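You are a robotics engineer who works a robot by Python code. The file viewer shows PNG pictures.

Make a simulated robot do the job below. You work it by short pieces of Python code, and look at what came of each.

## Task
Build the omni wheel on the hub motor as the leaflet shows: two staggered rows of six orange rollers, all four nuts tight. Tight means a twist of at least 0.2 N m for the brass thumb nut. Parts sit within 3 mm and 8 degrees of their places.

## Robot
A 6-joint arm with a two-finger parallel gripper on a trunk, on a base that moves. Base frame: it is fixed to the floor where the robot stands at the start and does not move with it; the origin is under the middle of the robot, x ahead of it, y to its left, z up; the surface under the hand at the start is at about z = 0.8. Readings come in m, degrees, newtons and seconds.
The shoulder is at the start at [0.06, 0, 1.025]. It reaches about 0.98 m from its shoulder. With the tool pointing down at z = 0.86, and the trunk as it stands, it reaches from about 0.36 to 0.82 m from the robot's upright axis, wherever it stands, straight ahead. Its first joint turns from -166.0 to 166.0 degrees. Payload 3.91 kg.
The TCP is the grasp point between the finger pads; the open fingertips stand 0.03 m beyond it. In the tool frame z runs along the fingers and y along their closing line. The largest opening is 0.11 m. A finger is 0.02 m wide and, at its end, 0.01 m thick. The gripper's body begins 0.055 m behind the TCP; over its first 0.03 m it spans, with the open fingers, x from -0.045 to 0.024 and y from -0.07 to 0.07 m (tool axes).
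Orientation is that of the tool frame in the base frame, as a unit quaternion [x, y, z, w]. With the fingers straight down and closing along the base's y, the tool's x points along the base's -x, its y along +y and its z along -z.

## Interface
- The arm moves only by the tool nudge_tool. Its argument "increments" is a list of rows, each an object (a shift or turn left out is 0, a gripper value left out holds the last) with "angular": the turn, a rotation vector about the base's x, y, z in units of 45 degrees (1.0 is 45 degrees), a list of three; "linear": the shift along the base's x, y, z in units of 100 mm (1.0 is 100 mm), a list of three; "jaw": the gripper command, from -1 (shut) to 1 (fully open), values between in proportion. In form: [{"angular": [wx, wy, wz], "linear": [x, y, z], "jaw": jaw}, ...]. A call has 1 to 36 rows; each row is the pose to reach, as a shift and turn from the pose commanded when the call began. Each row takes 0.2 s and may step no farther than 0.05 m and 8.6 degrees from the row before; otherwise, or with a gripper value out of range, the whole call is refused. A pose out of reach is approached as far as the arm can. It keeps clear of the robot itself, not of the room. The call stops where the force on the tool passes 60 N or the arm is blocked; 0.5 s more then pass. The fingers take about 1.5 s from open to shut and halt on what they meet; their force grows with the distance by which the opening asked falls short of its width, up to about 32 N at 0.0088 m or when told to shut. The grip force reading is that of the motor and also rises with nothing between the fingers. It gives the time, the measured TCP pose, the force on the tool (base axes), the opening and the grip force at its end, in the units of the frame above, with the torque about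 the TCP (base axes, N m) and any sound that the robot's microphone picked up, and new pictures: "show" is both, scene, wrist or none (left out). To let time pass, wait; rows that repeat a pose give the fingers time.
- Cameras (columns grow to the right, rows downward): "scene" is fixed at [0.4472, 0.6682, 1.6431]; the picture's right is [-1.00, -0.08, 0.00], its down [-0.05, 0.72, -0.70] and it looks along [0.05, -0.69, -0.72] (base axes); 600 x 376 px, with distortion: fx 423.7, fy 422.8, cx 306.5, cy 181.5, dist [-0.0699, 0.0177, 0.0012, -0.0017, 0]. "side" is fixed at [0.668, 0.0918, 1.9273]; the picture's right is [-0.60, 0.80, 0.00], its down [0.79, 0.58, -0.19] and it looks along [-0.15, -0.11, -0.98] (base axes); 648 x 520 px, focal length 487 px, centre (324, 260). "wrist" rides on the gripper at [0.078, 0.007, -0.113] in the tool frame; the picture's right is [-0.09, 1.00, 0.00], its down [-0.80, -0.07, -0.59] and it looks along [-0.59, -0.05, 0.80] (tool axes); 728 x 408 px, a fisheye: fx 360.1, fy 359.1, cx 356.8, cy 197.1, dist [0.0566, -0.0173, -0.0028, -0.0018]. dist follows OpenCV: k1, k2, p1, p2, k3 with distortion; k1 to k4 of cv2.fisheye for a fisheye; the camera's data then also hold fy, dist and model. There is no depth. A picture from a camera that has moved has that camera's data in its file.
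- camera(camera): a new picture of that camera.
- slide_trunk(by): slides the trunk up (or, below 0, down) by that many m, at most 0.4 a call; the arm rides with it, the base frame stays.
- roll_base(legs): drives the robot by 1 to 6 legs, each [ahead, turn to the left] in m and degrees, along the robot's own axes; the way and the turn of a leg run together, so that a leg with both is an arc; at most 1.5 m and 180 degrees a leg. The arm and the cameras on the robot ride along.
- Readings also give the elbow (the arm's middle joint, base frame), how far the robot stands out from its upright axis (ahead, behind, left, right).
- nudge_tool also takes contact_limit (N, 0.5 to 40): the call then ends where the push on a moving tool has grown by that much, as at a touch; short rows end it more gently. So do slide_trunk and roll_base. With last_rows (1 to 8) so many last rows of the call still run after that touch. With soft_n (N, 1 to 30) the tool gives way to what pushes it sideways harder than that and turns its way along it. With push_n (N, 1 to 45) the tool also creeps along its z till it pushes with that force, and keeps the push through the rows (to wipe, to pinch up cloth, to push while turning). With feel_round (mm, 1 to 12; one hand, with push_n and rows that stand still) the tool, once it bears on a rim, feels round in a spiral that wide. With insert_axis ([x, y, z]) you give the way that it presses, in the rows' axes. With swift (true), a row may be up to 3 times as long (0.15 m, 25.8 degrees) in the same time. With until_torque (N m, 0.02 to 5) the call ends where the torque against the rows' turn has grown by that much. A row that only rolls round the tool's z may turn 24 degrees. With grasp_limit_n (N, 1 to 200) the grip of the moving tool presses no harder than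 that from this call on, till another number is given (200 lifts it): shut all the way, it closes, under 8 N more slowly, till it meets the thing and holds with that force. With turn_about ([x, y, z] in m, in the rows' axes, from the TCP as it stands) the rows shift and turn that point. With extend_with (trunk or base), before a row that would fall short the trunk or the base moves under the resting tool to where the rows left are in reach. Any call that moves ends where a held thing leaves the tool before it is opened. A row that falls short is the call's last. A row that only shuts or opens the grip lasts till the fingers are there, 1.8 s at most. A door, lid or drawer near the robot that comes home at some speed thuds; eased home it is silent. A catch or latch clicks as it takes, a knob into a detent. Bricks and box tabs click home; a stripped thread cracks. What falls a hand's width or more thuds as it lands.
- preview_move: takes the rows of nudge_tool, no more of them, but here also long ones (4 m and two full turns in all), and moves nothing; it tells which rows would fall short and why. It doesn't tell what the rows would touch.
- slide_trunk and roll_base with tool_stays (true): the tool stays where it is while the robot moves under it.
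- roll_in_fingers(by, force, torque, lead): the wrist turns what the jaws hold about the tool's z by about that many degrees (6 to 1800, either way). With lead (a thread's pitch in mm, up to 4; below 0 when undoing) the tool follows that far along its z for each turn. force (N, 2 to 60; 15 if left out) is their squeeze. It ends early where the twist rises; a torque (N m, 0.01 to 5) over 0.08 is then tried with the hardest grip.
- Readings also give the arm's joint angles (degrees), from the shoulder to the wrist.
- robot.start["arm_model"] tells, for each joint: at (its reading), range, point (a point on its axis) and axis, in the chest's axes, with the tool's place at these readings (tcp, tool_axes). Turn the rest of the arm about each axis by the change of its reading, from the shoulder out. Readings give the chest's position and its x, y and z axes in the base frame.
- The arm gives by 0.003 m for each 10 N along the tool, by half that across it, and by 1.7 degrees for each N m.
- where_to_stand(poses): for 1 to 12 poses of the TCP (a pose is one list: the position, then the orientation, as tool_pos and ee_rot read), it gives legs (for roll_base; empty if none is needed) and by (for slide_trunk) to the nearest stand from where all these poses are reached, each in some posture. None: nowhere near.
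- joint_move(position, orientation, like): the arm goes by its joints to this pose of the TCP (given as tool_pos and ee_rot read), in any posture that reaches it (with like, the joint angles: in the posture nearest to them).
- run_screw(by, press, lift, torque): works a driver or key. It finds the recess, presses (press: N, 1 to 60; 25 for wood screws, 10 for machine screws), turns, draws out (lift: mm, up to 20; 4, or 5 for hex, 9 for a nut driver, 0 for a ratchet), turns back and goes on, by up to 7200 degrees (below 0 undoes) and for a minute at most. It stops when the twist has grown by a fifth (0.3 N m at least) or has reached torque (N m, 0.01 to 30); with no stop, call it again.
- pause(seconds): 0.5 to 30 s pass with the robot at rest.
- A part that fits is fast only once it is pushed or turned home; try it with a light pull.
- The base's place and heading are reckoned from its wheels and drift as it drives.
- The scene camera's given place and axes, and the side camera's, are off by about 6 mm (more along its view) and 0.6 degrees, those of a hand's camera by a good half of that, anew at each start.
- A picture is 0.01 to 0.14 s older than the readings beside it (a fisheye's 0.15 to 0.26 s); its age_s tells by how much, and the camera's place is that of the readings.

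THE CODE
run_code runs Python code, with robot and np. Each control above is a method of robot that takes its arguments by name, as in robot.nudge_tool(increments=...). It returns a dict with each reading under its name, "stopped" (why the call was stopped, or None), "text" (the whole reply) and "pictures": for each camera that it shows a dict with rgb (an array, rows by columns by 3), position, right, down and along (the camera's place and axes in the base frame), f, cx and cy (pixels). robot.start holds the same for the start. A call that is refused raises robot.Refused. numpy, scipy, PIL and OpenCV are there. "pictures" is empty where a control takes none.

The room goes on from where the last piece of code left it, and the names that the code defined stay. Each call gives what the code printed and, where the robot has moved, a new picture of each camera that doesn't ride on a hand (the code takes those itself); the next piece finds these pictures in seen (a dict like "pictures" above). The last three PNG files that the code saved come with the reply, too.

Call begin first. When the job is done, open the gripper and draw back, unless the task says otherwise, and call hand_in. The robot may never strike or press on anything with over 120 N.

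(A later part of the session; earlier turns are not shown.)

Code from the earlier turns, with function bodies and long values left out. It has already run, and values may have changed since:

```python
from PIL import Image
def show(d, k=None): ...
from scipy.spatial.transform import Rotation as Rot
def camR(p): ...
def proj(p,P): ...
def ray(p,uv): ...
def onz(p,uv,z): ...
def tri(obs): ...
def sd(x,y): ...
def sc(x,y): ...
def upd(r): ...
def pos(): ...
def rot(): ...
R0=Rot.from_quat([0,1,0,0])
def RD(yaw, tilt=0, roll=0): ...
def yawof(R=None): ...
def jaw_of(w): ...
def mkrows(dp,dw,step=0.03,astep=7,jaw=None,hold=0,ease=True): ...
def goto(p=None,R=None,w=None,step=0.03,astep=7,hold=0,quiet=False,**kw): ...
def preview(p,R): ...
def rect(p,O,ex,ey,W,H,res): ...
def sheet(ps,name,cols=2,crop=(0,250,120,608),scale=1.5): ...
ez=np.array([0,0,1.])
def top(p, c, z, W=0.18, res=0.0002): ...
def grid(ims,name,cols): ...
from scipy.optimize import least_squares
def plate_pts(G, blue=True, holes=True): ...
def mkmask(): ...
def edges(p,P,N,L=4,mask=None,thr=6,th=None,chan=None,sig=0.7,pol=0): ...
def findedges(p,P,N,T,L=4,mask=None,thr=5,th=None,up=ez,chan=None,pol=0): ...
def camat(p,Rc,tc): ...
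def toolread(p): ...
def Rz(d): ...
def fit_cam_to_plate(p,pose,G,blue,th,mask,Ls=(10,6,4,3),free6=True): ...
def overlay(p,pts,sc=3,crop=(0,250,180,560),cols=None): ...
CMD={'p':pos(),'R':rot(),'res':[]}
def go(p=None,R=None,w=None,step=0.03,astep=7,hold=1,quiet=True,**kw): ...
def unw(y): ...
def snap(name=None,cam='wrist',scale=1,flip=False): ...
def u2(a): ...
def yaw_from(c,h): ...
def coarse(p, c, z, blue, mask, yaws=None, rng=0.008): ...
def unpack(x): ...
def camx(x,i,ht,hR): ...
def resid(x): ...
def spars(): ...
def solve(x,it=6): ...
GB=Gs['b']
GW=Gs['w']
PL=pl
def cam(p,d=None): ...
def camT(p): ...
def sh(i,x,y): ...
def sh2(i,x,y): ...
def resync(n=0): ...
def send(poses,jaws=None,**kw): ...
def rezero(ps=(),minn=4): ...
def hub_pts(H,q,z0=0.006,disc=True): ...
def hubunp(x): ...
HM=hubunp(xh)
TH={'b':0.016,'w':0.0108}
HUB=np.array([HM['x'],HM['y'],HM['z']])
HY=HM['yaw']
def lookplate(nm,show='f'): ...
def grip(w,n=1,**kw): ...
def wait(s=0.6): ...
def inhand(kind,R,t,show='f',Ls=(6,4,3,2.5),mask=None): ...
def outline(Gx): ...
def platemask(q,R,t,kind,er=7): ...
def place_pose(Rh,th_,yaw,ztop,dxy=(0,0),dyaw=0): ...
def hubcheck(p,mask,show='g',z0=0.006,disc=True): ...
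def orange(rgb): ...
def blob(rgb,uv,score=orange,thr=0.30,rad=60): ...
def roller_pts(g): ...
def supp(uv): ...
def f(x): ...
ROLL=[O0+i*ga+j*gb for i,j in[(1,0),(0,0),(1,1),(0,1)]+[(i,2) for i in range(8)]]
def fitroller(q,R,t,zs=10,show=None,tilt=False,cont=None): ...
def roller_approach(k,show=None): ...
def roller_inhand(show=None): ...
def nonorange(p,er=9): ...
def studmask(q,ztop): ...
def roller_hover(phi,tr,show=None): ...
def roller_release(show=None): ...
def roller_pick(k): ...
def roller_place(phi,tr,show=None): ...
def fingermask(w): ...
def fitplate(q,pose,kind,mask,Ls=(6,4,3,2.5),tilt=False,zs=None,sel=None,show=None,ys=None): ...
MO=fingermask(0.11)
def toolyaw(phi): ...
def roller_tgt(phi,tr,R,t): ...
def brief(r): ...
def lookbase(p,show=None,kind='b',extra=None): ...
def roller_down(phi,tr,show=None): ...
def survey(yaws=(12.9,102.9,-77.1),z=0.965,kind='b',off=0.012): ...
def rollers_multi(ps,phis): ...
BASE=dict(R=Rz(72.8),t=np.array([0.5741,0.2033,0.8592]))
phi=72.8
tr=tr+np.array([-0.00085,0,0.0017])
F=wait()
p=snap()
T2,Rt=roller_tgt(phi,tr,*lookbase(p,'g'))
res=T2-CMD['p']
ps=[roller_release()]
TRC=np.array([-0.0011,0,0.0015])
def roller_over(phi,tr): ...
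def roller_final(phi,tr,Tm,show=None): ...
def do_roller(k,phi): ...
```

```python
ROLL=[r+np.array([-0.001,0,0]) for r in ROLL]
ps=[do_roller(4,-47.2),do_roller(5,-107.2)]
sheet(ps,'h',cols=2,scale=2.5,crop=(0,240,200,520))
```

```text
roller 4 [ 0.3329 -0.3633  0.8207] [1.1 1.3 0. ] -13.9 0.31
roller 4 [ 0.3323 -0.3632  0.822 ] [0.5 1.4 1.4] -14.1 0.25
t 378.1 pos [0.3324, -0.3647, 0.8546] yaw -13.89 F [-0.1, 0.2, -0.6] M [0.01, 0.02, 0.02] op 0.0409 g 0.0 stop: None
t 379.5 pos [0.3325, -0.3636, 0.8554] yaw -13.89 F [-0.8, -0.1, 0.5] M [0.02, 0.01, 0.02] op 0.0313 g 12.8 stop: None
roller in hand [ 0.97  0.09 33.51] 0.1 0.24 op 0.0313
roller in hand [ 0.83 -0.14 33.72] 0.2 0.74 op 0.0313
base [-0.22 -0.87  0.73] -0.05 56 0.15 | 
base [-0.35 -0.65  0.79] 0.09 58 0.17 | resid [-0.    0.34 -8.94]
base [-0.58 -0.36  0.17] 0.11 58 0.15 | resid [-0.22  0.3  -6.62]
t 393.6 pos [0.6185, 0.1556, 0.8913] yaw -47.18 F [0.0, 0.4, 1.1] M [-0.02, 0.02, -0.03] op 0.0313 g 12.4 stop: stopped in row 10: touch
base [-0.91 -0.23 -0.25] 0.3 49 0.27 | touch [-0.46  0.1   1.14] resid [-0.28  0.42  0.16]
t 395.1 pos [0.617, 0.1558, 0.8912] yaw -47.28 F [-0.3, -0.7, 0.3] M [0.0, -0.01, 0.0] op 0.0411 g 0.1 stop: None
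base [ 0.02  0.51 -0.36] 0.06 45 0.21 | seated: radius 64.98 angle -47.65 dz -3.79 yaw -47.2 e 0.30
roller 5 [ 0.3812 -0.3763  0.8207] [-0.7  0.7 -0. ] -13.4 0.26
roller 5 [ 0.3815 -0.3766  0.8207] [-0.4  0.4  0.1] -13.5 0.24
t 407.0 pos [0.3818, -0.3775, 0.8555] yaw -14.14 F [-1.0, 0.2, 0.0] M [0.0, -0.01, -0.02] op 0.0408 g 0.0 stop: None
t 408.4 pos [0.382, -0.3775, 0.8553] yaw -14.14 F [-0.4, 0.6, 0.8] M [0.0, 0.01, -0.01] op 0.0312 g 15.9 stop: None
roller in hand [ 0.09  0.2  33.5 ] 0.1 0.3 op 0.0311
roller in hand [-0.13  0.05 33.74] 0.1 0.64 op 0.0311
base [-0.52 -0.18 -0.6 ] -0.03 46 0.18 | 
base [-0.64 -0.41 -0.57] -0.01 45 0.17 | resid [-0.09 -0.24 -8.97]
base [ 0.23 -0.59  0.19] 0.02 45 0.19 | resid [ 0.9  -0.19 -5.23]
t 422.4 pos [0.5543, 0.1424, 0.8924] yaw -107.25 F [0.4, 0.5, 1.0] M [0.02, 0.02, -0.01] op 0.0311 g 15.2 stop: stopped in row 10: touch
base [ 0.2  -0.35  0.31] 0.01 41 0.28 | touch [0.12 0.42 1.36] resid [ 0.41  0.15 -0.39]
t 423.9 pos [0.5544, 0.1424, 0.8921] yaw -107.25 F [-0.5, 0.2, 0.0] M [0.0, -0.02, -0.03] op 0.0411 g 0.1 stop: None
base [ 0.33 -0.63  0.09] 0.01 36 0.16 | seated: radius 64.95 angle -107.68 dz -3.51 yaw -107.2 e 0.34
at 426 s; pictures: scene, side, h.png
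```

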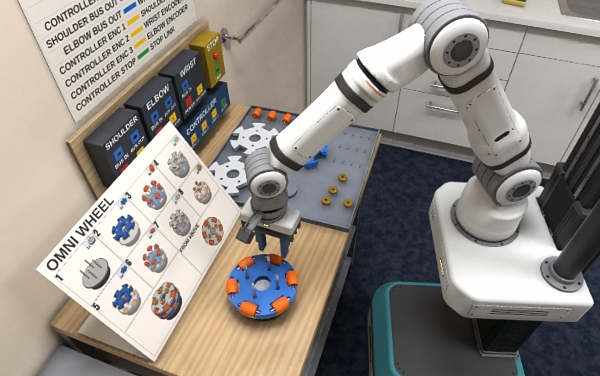

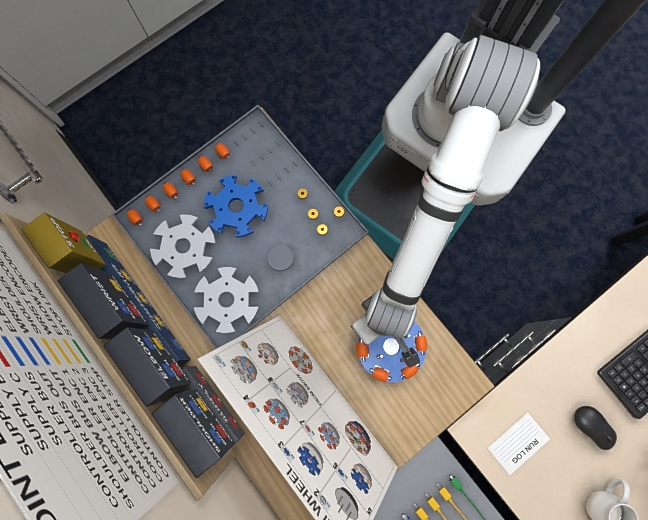

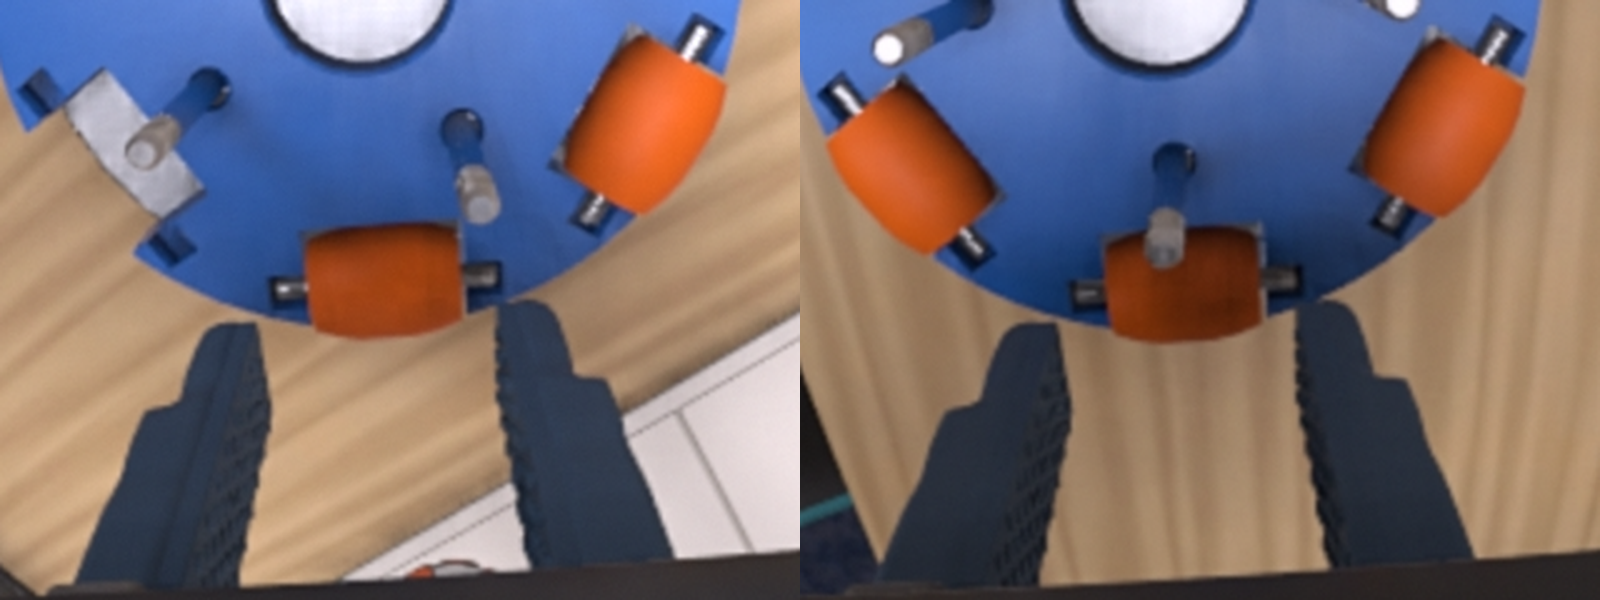

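```python
SP=survey(yaws=(-107.2,-47.2,12.8,72.8,132.8),off=0.022,z=0.97)
rollers_multi(SP,[12.8+60*k for k in range(6)])
sheet(SP[:4],'h',cols=2,scale=2.5,crop=(0,240,200,520))
```

```text
rezero 14 [-0.17  0.04 -0.67] [-0.02  0.14  0.07]
[0.5738 0.2027 0.8587] 72.22 68 0.14
[0.5734 0.2034 0.859 ] 72.51 68 0.22
[0.5738 0.2028 0.8584] 72.66 63 0.18
[0.5738 0.2038 0.8589] 73.09 70 0.14
[0.5739 0.2025 0.8615] 74.42 65 0.24
phi 13 views 5: radial, tangential, dz, yaw, tilt [64.53  0.09 -2.34 -0.9  -1.29] 1.55
phi 73 views 4: radial, tangential, dz, yaw, tilt [64.2  -0.73 -2.82 -1.15 -1.6 ] 5.34
phi 133 views 4: radial, tangential, dz, yaw, tilt [64.45 -0.45 -0.81  1.05  8.13] 2.18
phi 193 views 4: radial, tangential, dz, yaw, tilt [63.6  -0.29  0.06 -0.77 -7.79] 2.53
phi 253 views 4: radial, tangential, dz, yaw, tilt [64.04 -0.65  0.27 -1.59 -7.58] 5.67
phi 313 views 4: radial, tangential, dz, yaw, tilt [64.18  0.22 -1.93  0.19 -0.15] 1.68
at 439 s; pictures: scene, side, h.png
```

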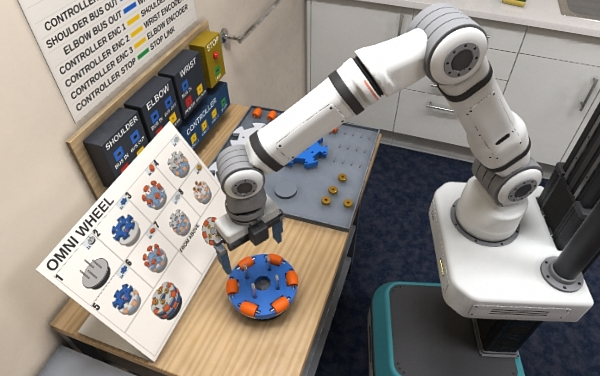

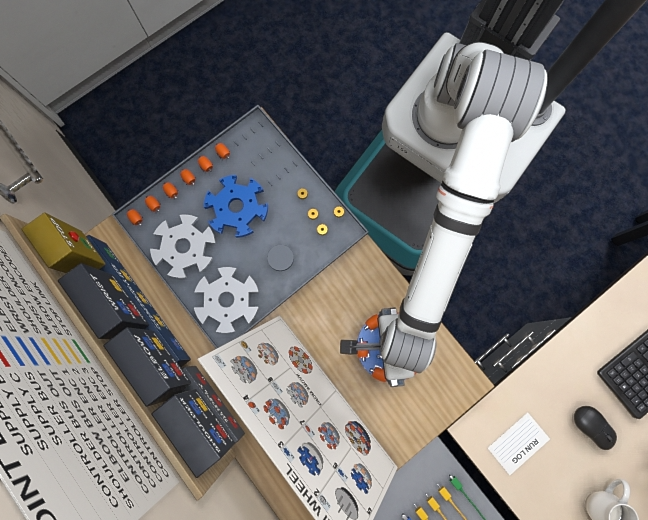

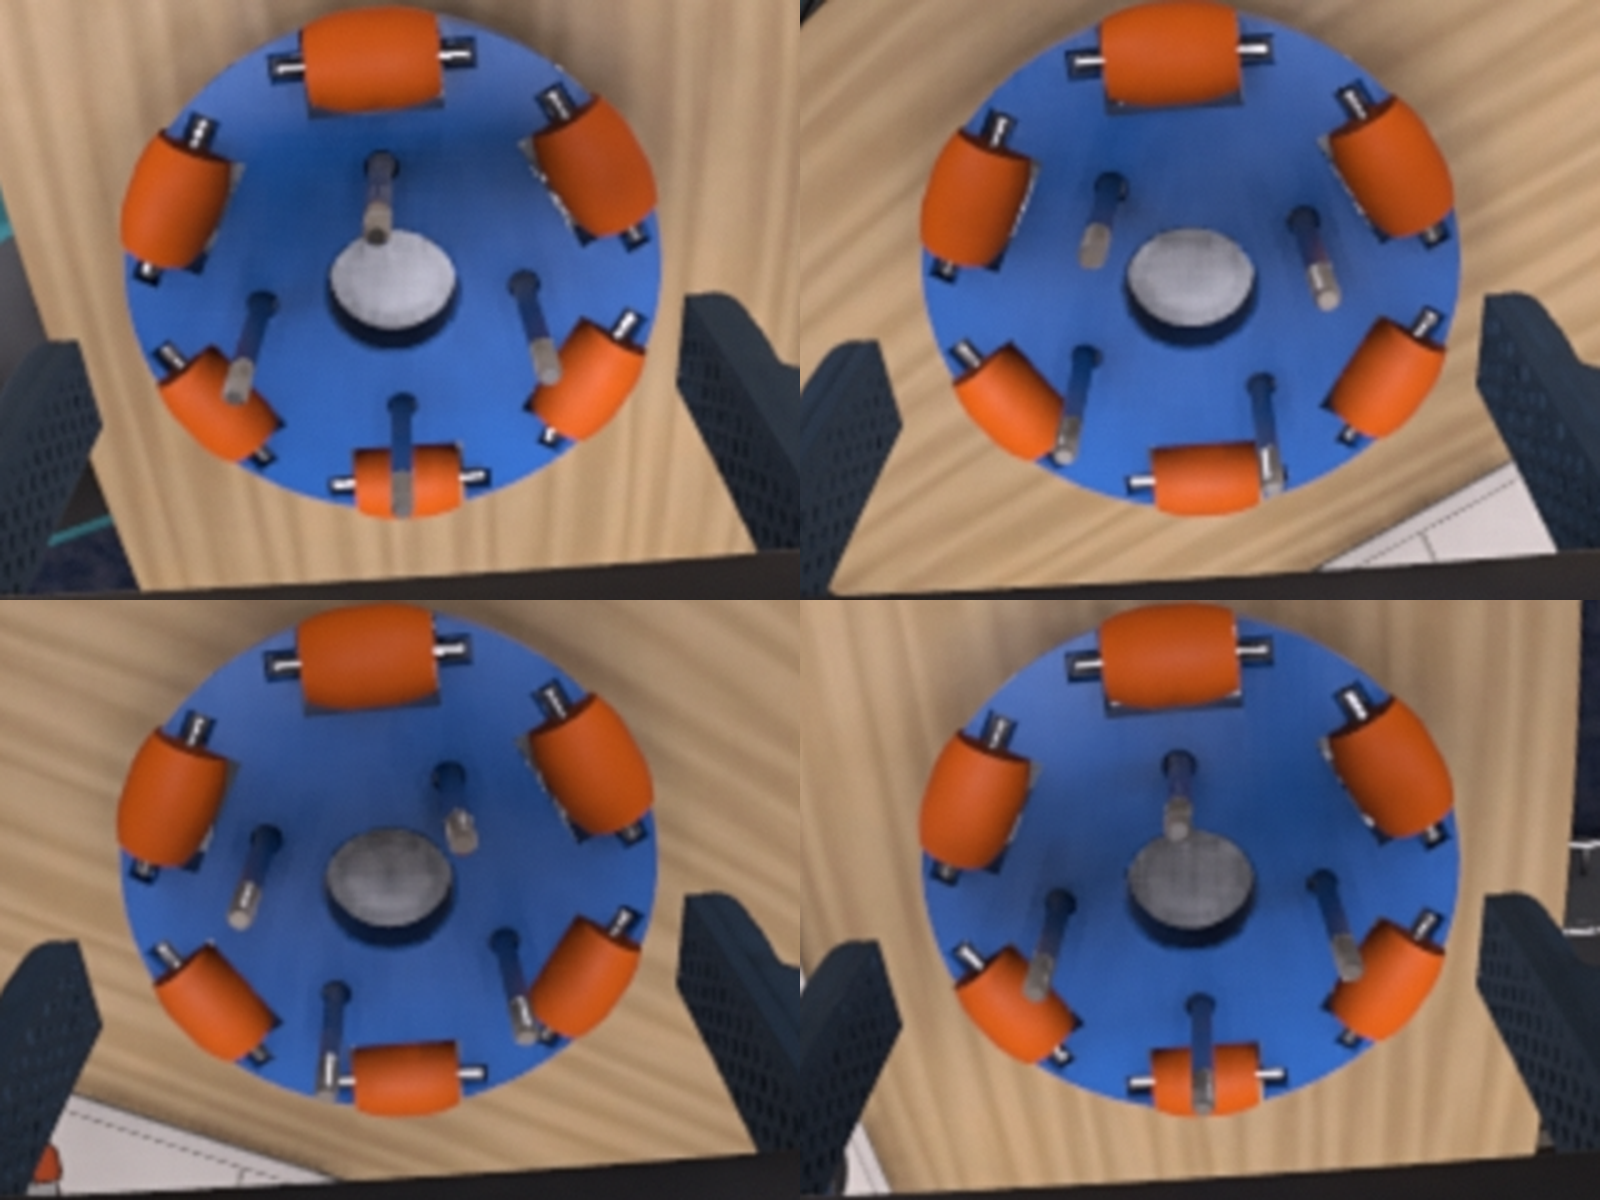

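```python
def white_approach(nm,tau0,show='f'):
    c=np.array([*PL[nm][:2],0]);y0=PL[nm][2]
    def gp(t,y):
        tau=tau0+(y-y0);return np.array([t[0],t[1],0])+u2(tau)*0.0448,RD((tau+90+180)%360-180)
    g,R=gp(c,y0)
    go([*CMD['p'][:2],1.0],hold=0)
    go([0.55,-0.10,1.0],RD(-20),w=0.072,hold=0)
    go(g+[0,0,0.98],R,hold=0)
    go(g+[0,0,0.90],hold=3)
    t,y=lookplate(nm,None);g,R=gp(t,y)
    go(g+[0,0,0.868],R,hold=3)
    t,y=lookplate(nm,show);g,R=gp(t,y)
    assert np.linalg.norm(t[:2]-c[:2])<0.004
    r=go(g+[0,0,t[2]-TH['w']+0.0015+0.03],R,step=0.003,hold=2,contact_limit=4,quiet=False)
    return lookplate(nm,show)
t,y=white_approach('w1',208.3)
```

```text
w1 [ 0.6712 -0.3138  0.8269] 178.41 182 0.18
w1 [ 0.6718 -0.3137  0.8279] 178.51 178 0.25
t 452.2 pos [0.6328, -0.3356, 0.8473] yaw -61.34 F [-0.6, -0.4, 0.9] M [-0.01, 0.02, 0.05] op 0.0719 g 0.1 stop: None
w1 [ 0.6716 -0.314   0.8275] 178.11 169 0.35
at 452 s; pictures: scene, side, f.png
```

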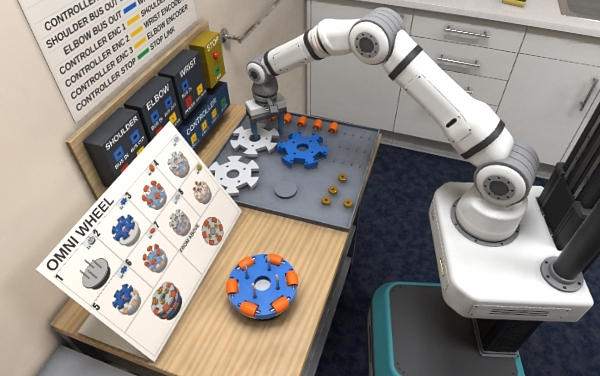

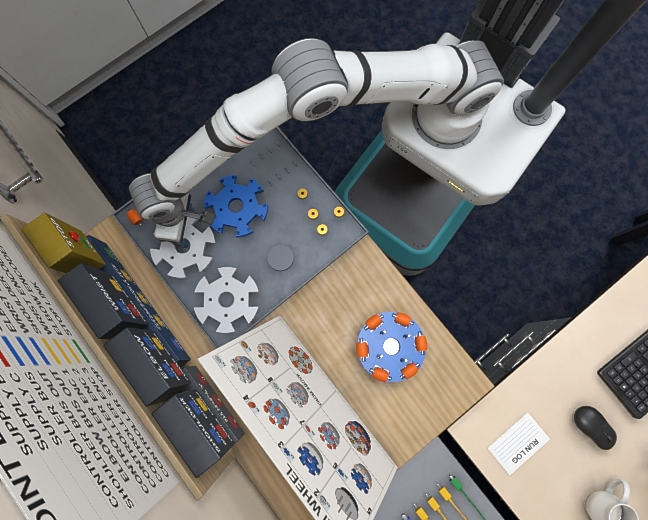

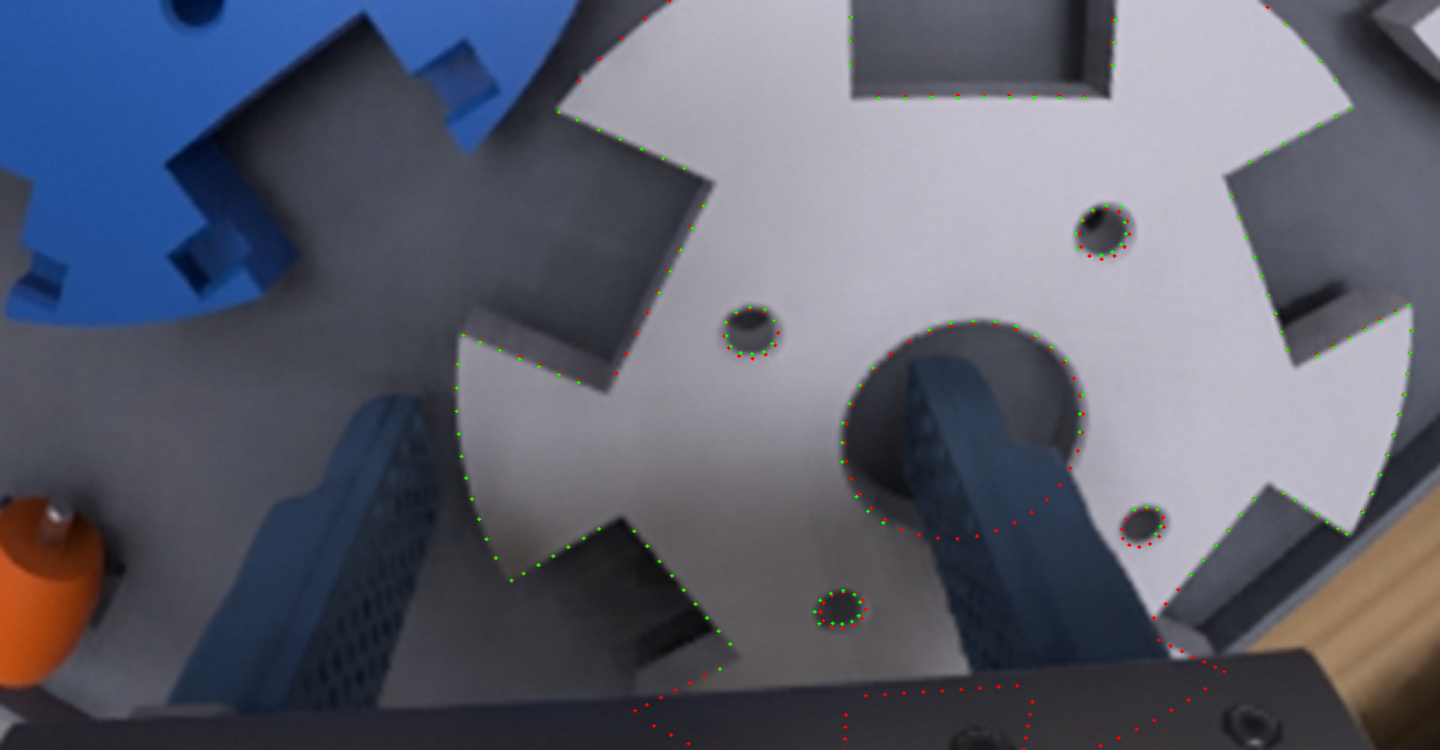

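```python
def inhand(kind,R,t,show='f',Ls=(6,4,3,2.5)):
    p=snap();q=camT(p);mk=fingermask(p['op'])
    R,t,n,e=fitplate(q,(R,t),kind,mk,Ls=Ls,tilt=True,show=show,sel=lambda P,K:K<3)
    up=R.apply(ez)
    print('in hand',(t*1e3).round(2),'yaw',(R0*R).as_euler('xyz',degrees=True)[2].round(2),'tilt',np.degrees(up[:2]).round(2),n,e);return R,t,p
Rh=CMD['R'].inv()*Rz(y);th_=CMD['R'].inv().apply(t-CMD['p'])
Rh,th_,p=inhand('w',Rh,th_,None)
grip(0.0,n=4,grasp_limit_n=200)
Rh,th_,p=inhand('w',Rh,th_,None)
go(CMD['p']+[0,0,0.008],step=0.002,hold=2,quiet=False)
print(wait(1.0))
Rh,th_,p=inhand('w',Rh,th_,None)
print(wait(2.0))
Rh,th_,p=inhand('w',Rh,th_)
```

```text
in hand [-0.2  44.55 21.04] yaw -120.38 tilt [-0.1   0.04] 112 0.19
t 454.0 pos [0.6336, -0.335, 0.8479] yaw -61.34 F [0.1, 0.7, -0.8] M [-0.04, 0.05, 0.0] op 0.0582 g 31.5 stop: None
in hand [ 1.06 45.03 20.46] yaw -119.58 tilt [-0.18 -0.16] 102 0.17
t 455.5 pos [0.6336, -0.3354, 0.8578] yaw -61.34 F [-0.2, 0.5, -2.1] M [-0.05, 0.06, -0.01] op 0.0582 g 31.6 stop: None
[-0.18 -0.15 -1.81]
in hand [ 1.05 45.11 20.43] yaw -119.62 tilt [-0.16 -0.03] 103 0.21
[ 0.06 -0.01 -1.66]
in hand [ 1.08 45.08 20.45] yaw -119.62 tilt [-0.17 -0.1 ] 103 0.21
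at 459 s; pictures: scene, side, f.png
```

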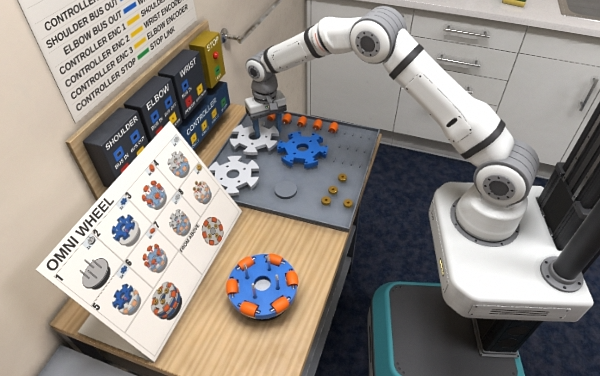

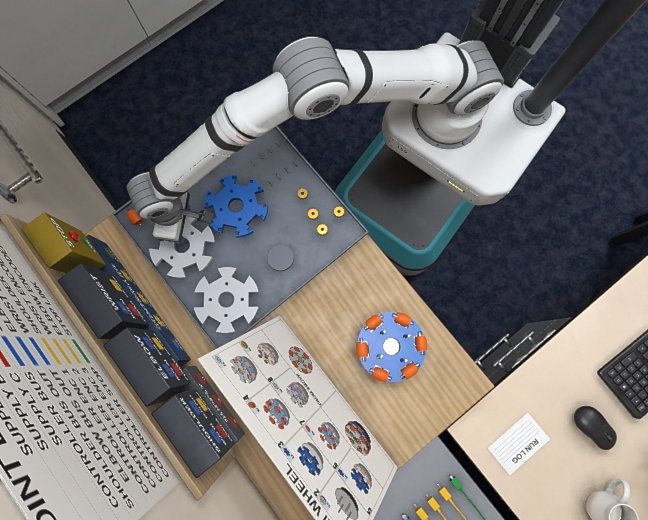

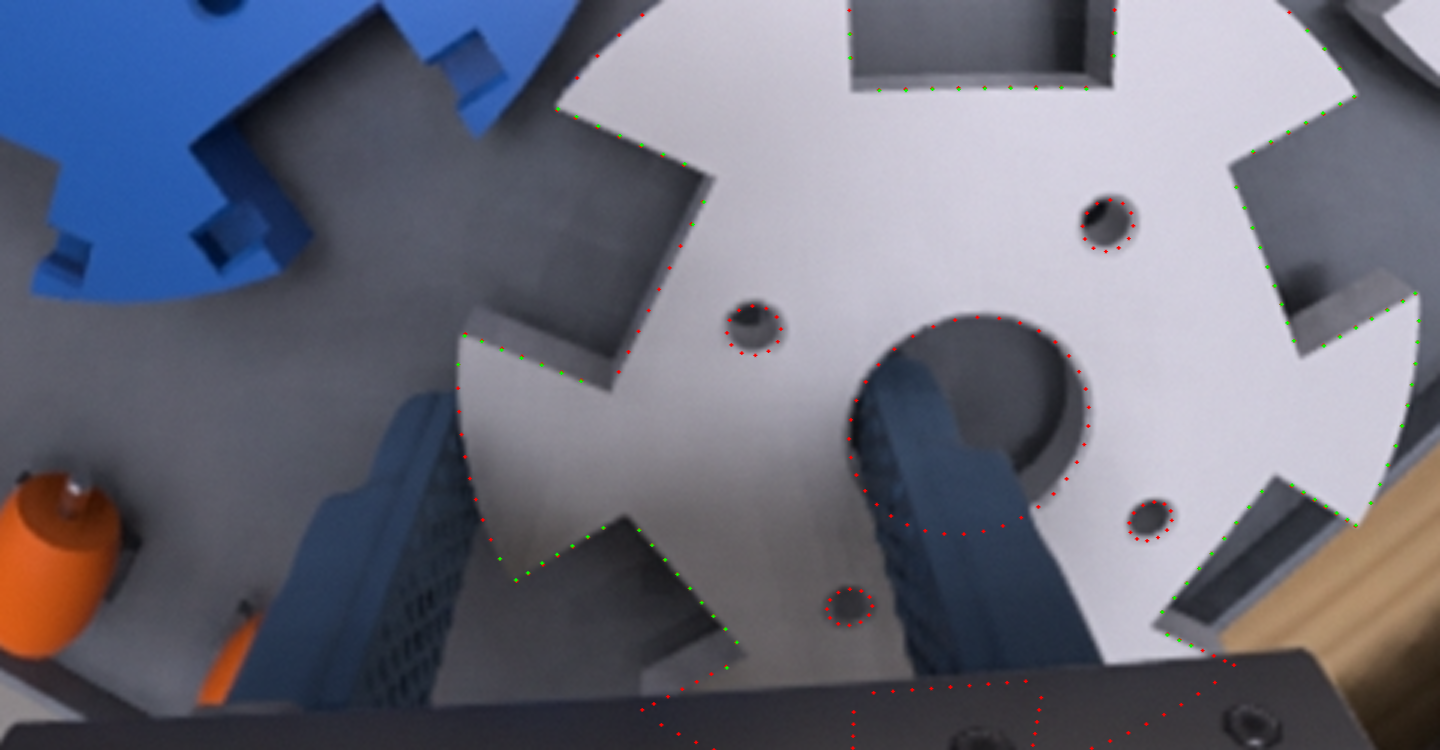

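```python
def stackcheck(p,Rh,th_,kind,layers,z0,show='g'):
    # deviation of the tool from its commanded pose, from studs and seated plates seen past the held plate
    mask=platemask(camT(p),Rh,th_,kind)&fingermask(p['op']);d=np.zeros(6);mo=mask&nonorange(p,7)
    for L in(4,3,2):
        q=cam(p,d);P,N,T,K=hub_pts(HM,q,z0,False);m,n,ok=findedges(q,P,N,T,L,mask);PP=[P[ok]];M=[m[ok]];NN=[n[ok]];allP=[P];cnt=[int(ok.sum())]
        for kd,R,t in layers:
            P2,N2,K2=plate_pts(GB if kd=='b' else GW,kd=='b',False);W=R.apply(P2)+t
            m,n,ok=findedges(q,W,R.apply(N2),R.apply(np.cross(ez,N2)),L,mo&studmask(q,t[2]),th=TH[kd]);PP.append(W[ok]);M.append(m[ok]);NN.append(n[ok]);allP.append(W);cnt.append(int(ok.sum()))
        PP,M,NN=map(np.concatenate,(PP,M,NN))
        def f(d):
            e=((proj(cam(p,d),PP)-M)*NN).sum(1)/0.5
            return np.r_[np.sign(e)*np.sqrt(0.5*np.log1p(e*e/0.5)),d[:3]/0.7,d[3:]/0.15]
        o=least_squares(f,d);d=o.x
    Rt=Rot.from_rotvec(np.radians(d[3:]))*p['cR'];c=p['cp']+d[:3]*1e-3+Rt.apply(th_)
    ye=((Rt*Rh).as_euler('zyx',degrees=True)[0]-HY+45)%90-45
    print('tool dev',d.round(2),'n',cnt,'sd',np.sqrt(np.diag(np.linalg.inv(o.jac.T@o.jac))).round(2)[:3],'| plate off hub',((c-HUB)*1e3).round(2),'yaw',round(ye,2))
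    if show: Image.fromarray(overlay(p,[proj(cam(p,d),np.concatenate(allP)),M],sc=3,crop=(0,250,160,640))).save(show+'.png')
    return (c-HUB),ye
BASE=dict(R=Rz(72.7),t=np.array([0.5738,0.2031,0.8589]))
go([*CMD['p'][:2],0.87],step=0.005,hold=0)
go([*CMD['p'][:2],0.995],step=0.02,hold=0)
go([0.50,-0.12,0.995],RD(-30),step=0.02,astep=5,hold=0)
tp,tR=place_pose(Rh,th_,HY+270,0.9096+TH['w']+0.005);print(tp,yawof(tR))
go([tp[0],tp[1],0.995],tR,step=0.02,astep=5,hold=2)
Rh,th_,p=inhand('w',Rh,th_,show=None)
tp,tR=place_pose(Rh,th_,HY+270,0.9096+TH['w']+0.005)
go(tp+[0,0,0.015],tR,step=0.01,hold=3,quiet=False)
Rh,th_,p=inhand('w',Rh,th_,show=None)
o1=stackcheck(p,Rh,th_,'w',[('b',BASE['R'],BASE['t'])],0.022,'g1')
go(tp,tR,step=0.005,hold=3,quiet=False)
Rh,th_,p=inhand('w',Rh,th_,show=None)
o2=stackcheck(p,Rh,th_,'w',[('b',BASE['R'],BASE['t'])],0.022)
```

```text
[0.5843 0.1595 0.9459] 12.240687936242809
in hand [ 1.   45.13 20.74] yaw -119.65 tilt [-0.1  -0.21] 103 0.23
t 469.8 pos [0.5858, 0.1603, 0.9619] yaw 12.17 F [0.0, 0.0, -2.3] M [-0.07, -0.03, -0.02] op 0.0581 g 31.3 stop: None
in hand [ 0.99 45.15 20.7 ] yaw -119.61 tilt [-0.13 -0.19] 102 0.23
tool dev [-0.33  0.37  0.08  0.01  0.01  0.03] n [10, 7] sd [0.35 0.3  0.67] | plate off hub [-0.35  0.38 98.08] yaw 0.07
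t 471.3 pos [0.5848, 0.1603, 0.9464] yaw 12.17 F [0.2, 0.2, -1.4] M [-0.09, 0.0, -0.03] op 0.0581 g 31.9 stop: None
in hand [ 1.03 45.09 20.73] yaw -119.65 tilt [-0.09 -0.26] 102 0.19
tool dev [ 0.02  0.19  0.34  0.02 -0.01  0.01] n [5, 7] sd [0.35 0.28 0.65] | plate off hub [-0.    0.14 83.3 ] yaw 0.01
at 471 s; pictures: scene, side, g1.png, g.png
```

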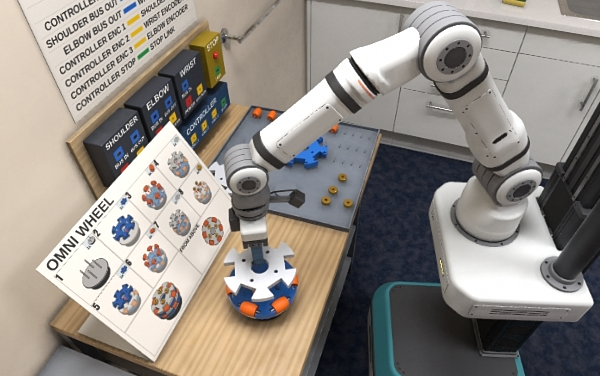

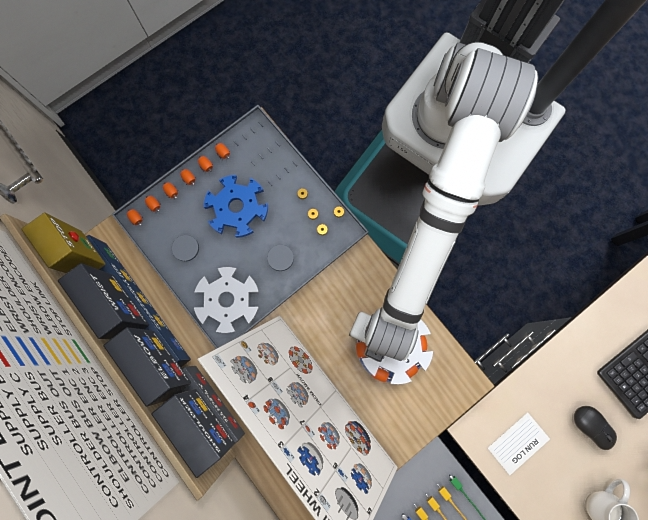

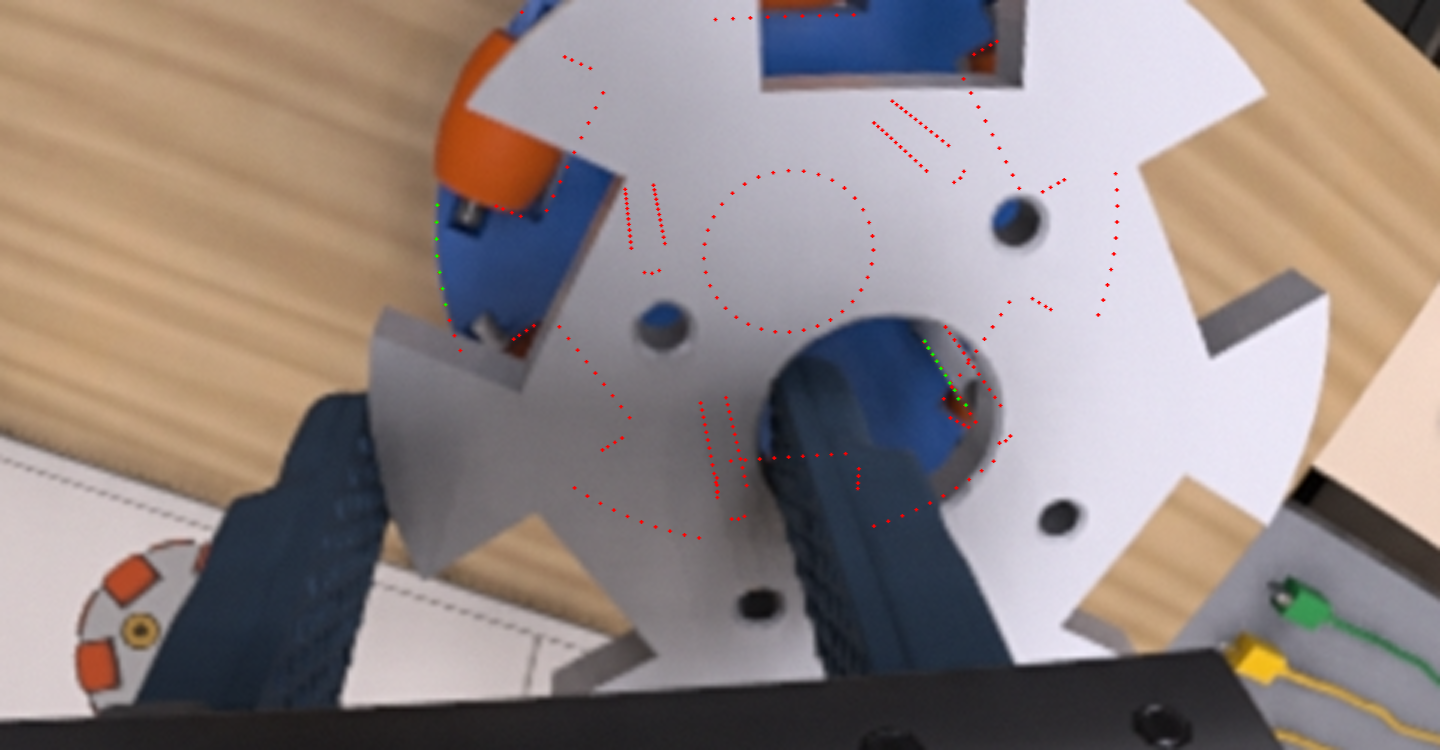

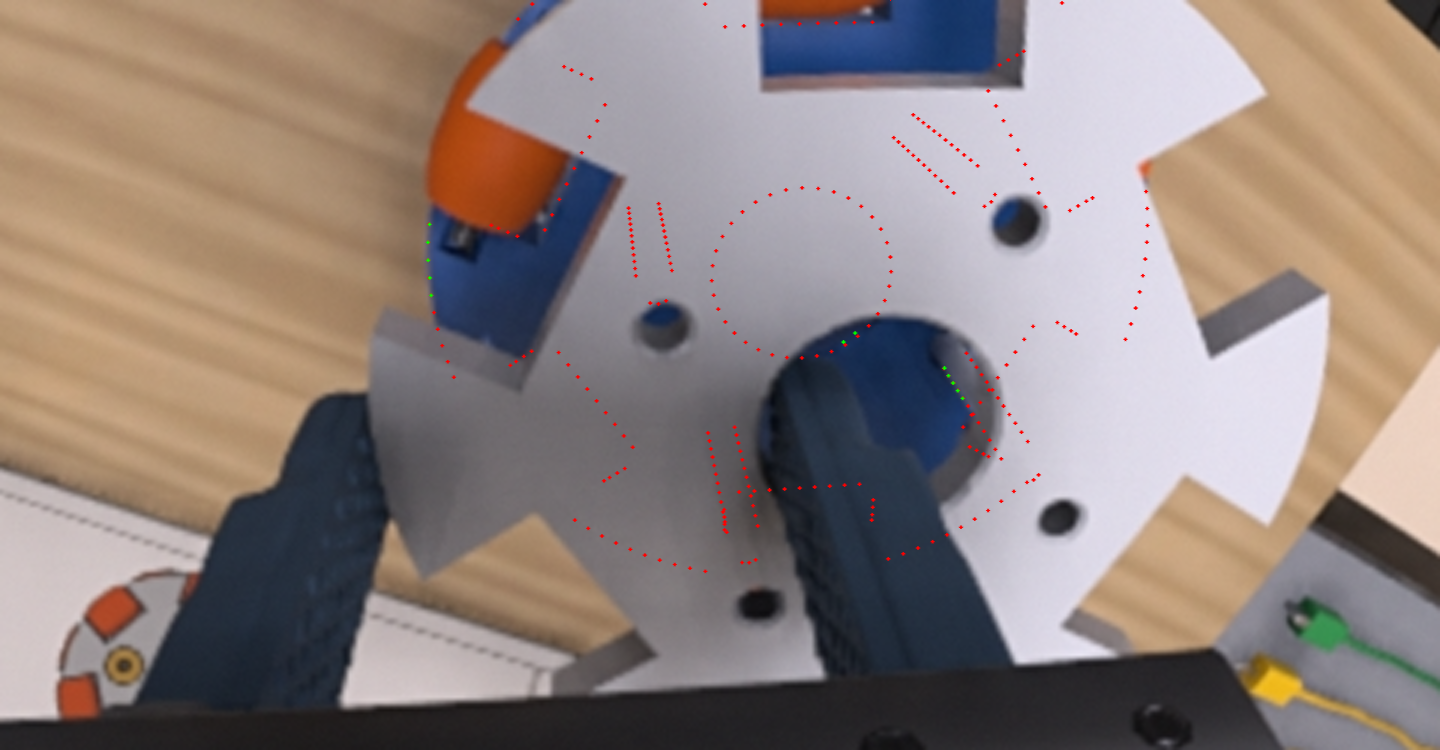

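```python
r=go(tp-ez*0.014,step=0.001,hold=1,contact_limit=3.5,quiet=False)
print(wait())
if not r['stopped']:
    zseat=BASE['t'][2]+TH['w']+th_[2]
    r=go([tp[0],tp[1],zseat+0.014],step=0.003,hold=2,contact_limit=4,quiet=False)
    print(wait())
Rh,th_,p=inhand('w',Rh,th_,show=None)
p=snap('w',scale=2)
```

```text
t 474.7 pos [0.5851, 0.1604, 0.9325] yaw 12.17 F [-0.1, 0.5, -1.8] M [-0.05, -0.01, -0.01] op 0.0581 g 32.0 stop: None
[-0.07 -0.27 -1.5 ]
t 477.9 pos [0.5846, 0.1592, 0.9052] yaw 12.17 F [-0.3, -0.4, -2.5] M [-0.09, -0.01, 0.01] op 0.0581 g 31.6 stop: None
[ 0.01 -0.04 -1.64]
in hand [ 1.05 45.13 20.46] yaw -119.66 tilt [-0.13 -0.01] 103 0.2
at 479 s; pictures: scene, side, w.png
```

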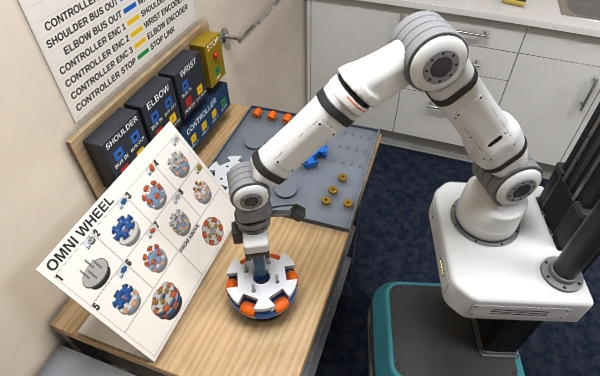

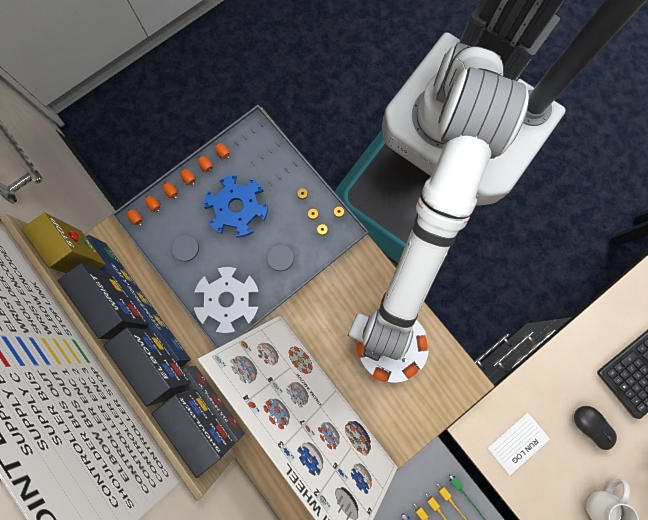

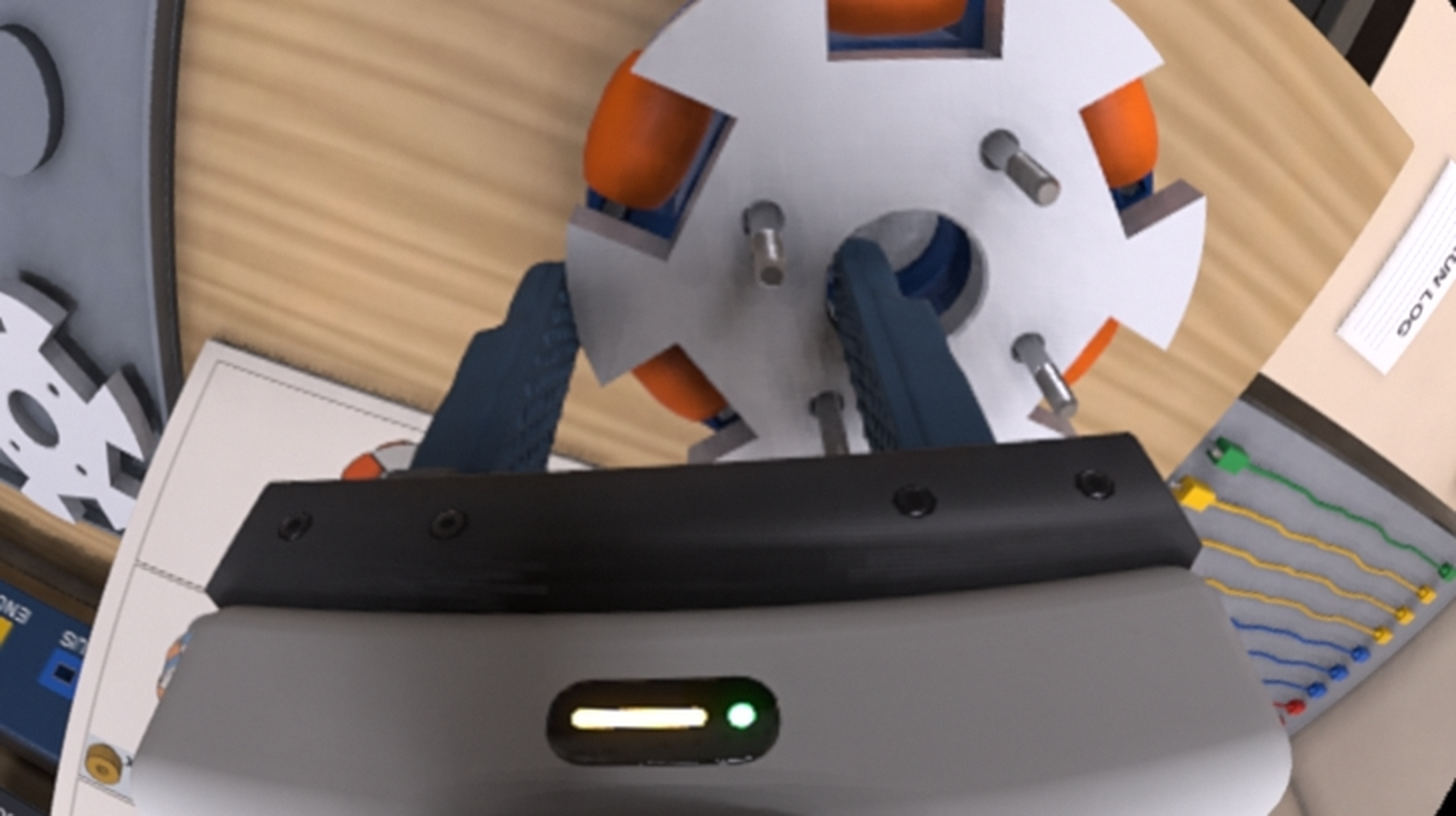

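```python
r=go([tp[0],tp[1],zseat-0.004],step=0.001,hold=1,contact_limit=4,quiet=False)
print(wait(),CMD['p'],zseat)
Rh,th_,p=inhand('w',Rh,th_,show=None)
p=snap('w',scale=2)
```

```text
t 482.7 pos [0.5847, 0.1588, 0.8915] yaw 12.17 F [-0.1, -0.5, -2.0] M [-0.03, -0.04, 0.0] op 0.0581 g 32.2 stop: stopped in row 18: touch
[-0.33  0.23 -1.43] [0.5843 0.1595 0.8915] 0.8904260775562777
in hand [ 1.06 45.16 20.45] yaw -119.69 tilt [-0.1   0.07] 103 0.17
at 483 s; pictures: scene, side, w.png
```

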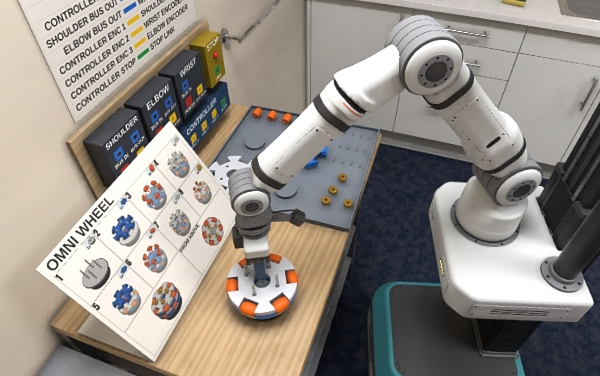

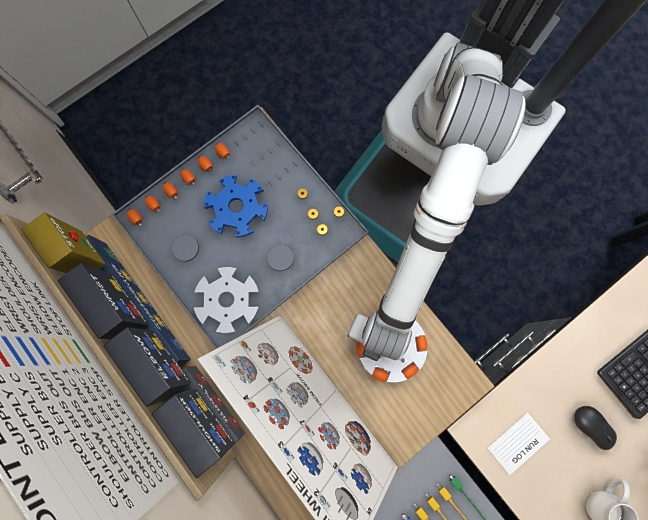

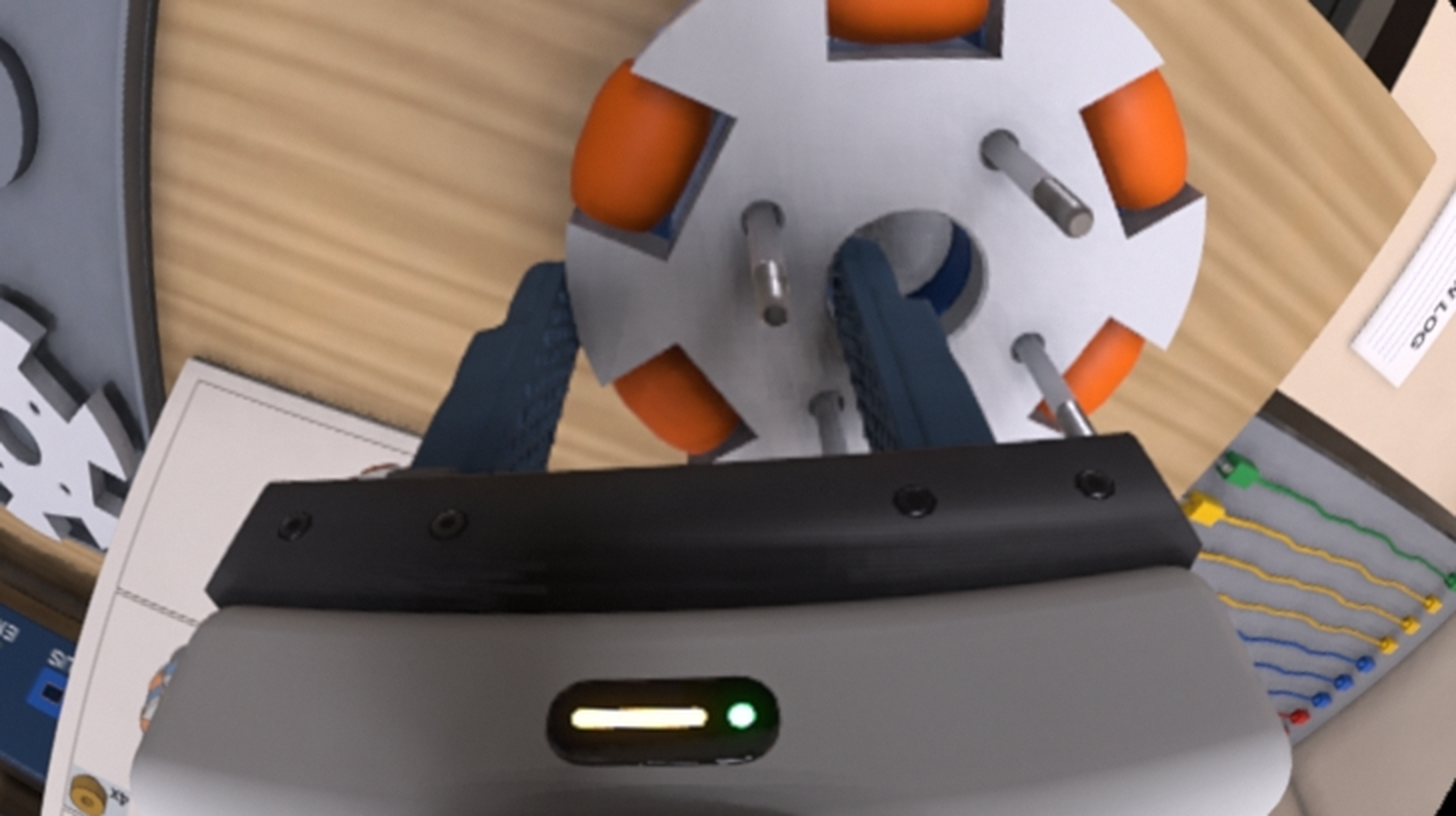

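```python
grip(0.071,n=3)
go(CMD['p']+ez*0.016,step=0.004,hold=0)
go([*CMD['p'][:2],0.97],step=0.02,hold=1)
B1=dict(BASE)
BASE=dict(R=Rz(72.62),t=np.array([0.5738,0.2032,0.8589+0.0108]))
SP=survey(yaws=(12.8,-47.2,72.8),off=0.022,z=0.97,kind='w')
for p in SP:
    q=cam(p);R,t,n,e=fitplate(q,p['pl'],'w',MO&studmask(q,0.87),Ls=(3,2.5),tilt=True,sel=lambda P,K:K<3);print(t,R.as_euler('zyx',degrees=True),n,e)
R=RD(-17,40);go(HUB+[0,0,0.025]+R.apply([0.01,0,-0.125]),R,hold=3);SP.append(snap())
sheet(SP[:4],'h',cols=2,scale=2.5,crop=(0,240,200,520))
```

```text
t 484.5 pos [0.5849, 0.1589, 0.8913] yaw 12.17 F [-0.2, -0.3, 0.0] M [0.02, -0.02, -0.03] op 0.071 g 0.1 stop: None
rezero 9 [ 0.23 -0.24 -0.71] [-0.02  0.09  0.04]
[0.5735 0.2036 0.8702] 72.6 86 0.13
[0.574  0.2031 0.8696] 72.56 87 0.16
[0.5741 0.2031 0.87  ] 72.45 86 0.14
[0.5735 0.2036 0.8703] [72.603  -0.0357  0.03  ] 132 0.09
[0.574  0.2032 0.8699] [72.4965  0.1981  0.1242] 132 0.07
[0.5741 0.2031 0.8701] [72.4071 -0.1315  0.0058] 126 0.1
at 500 s; pictures: scene, side, h.png
```

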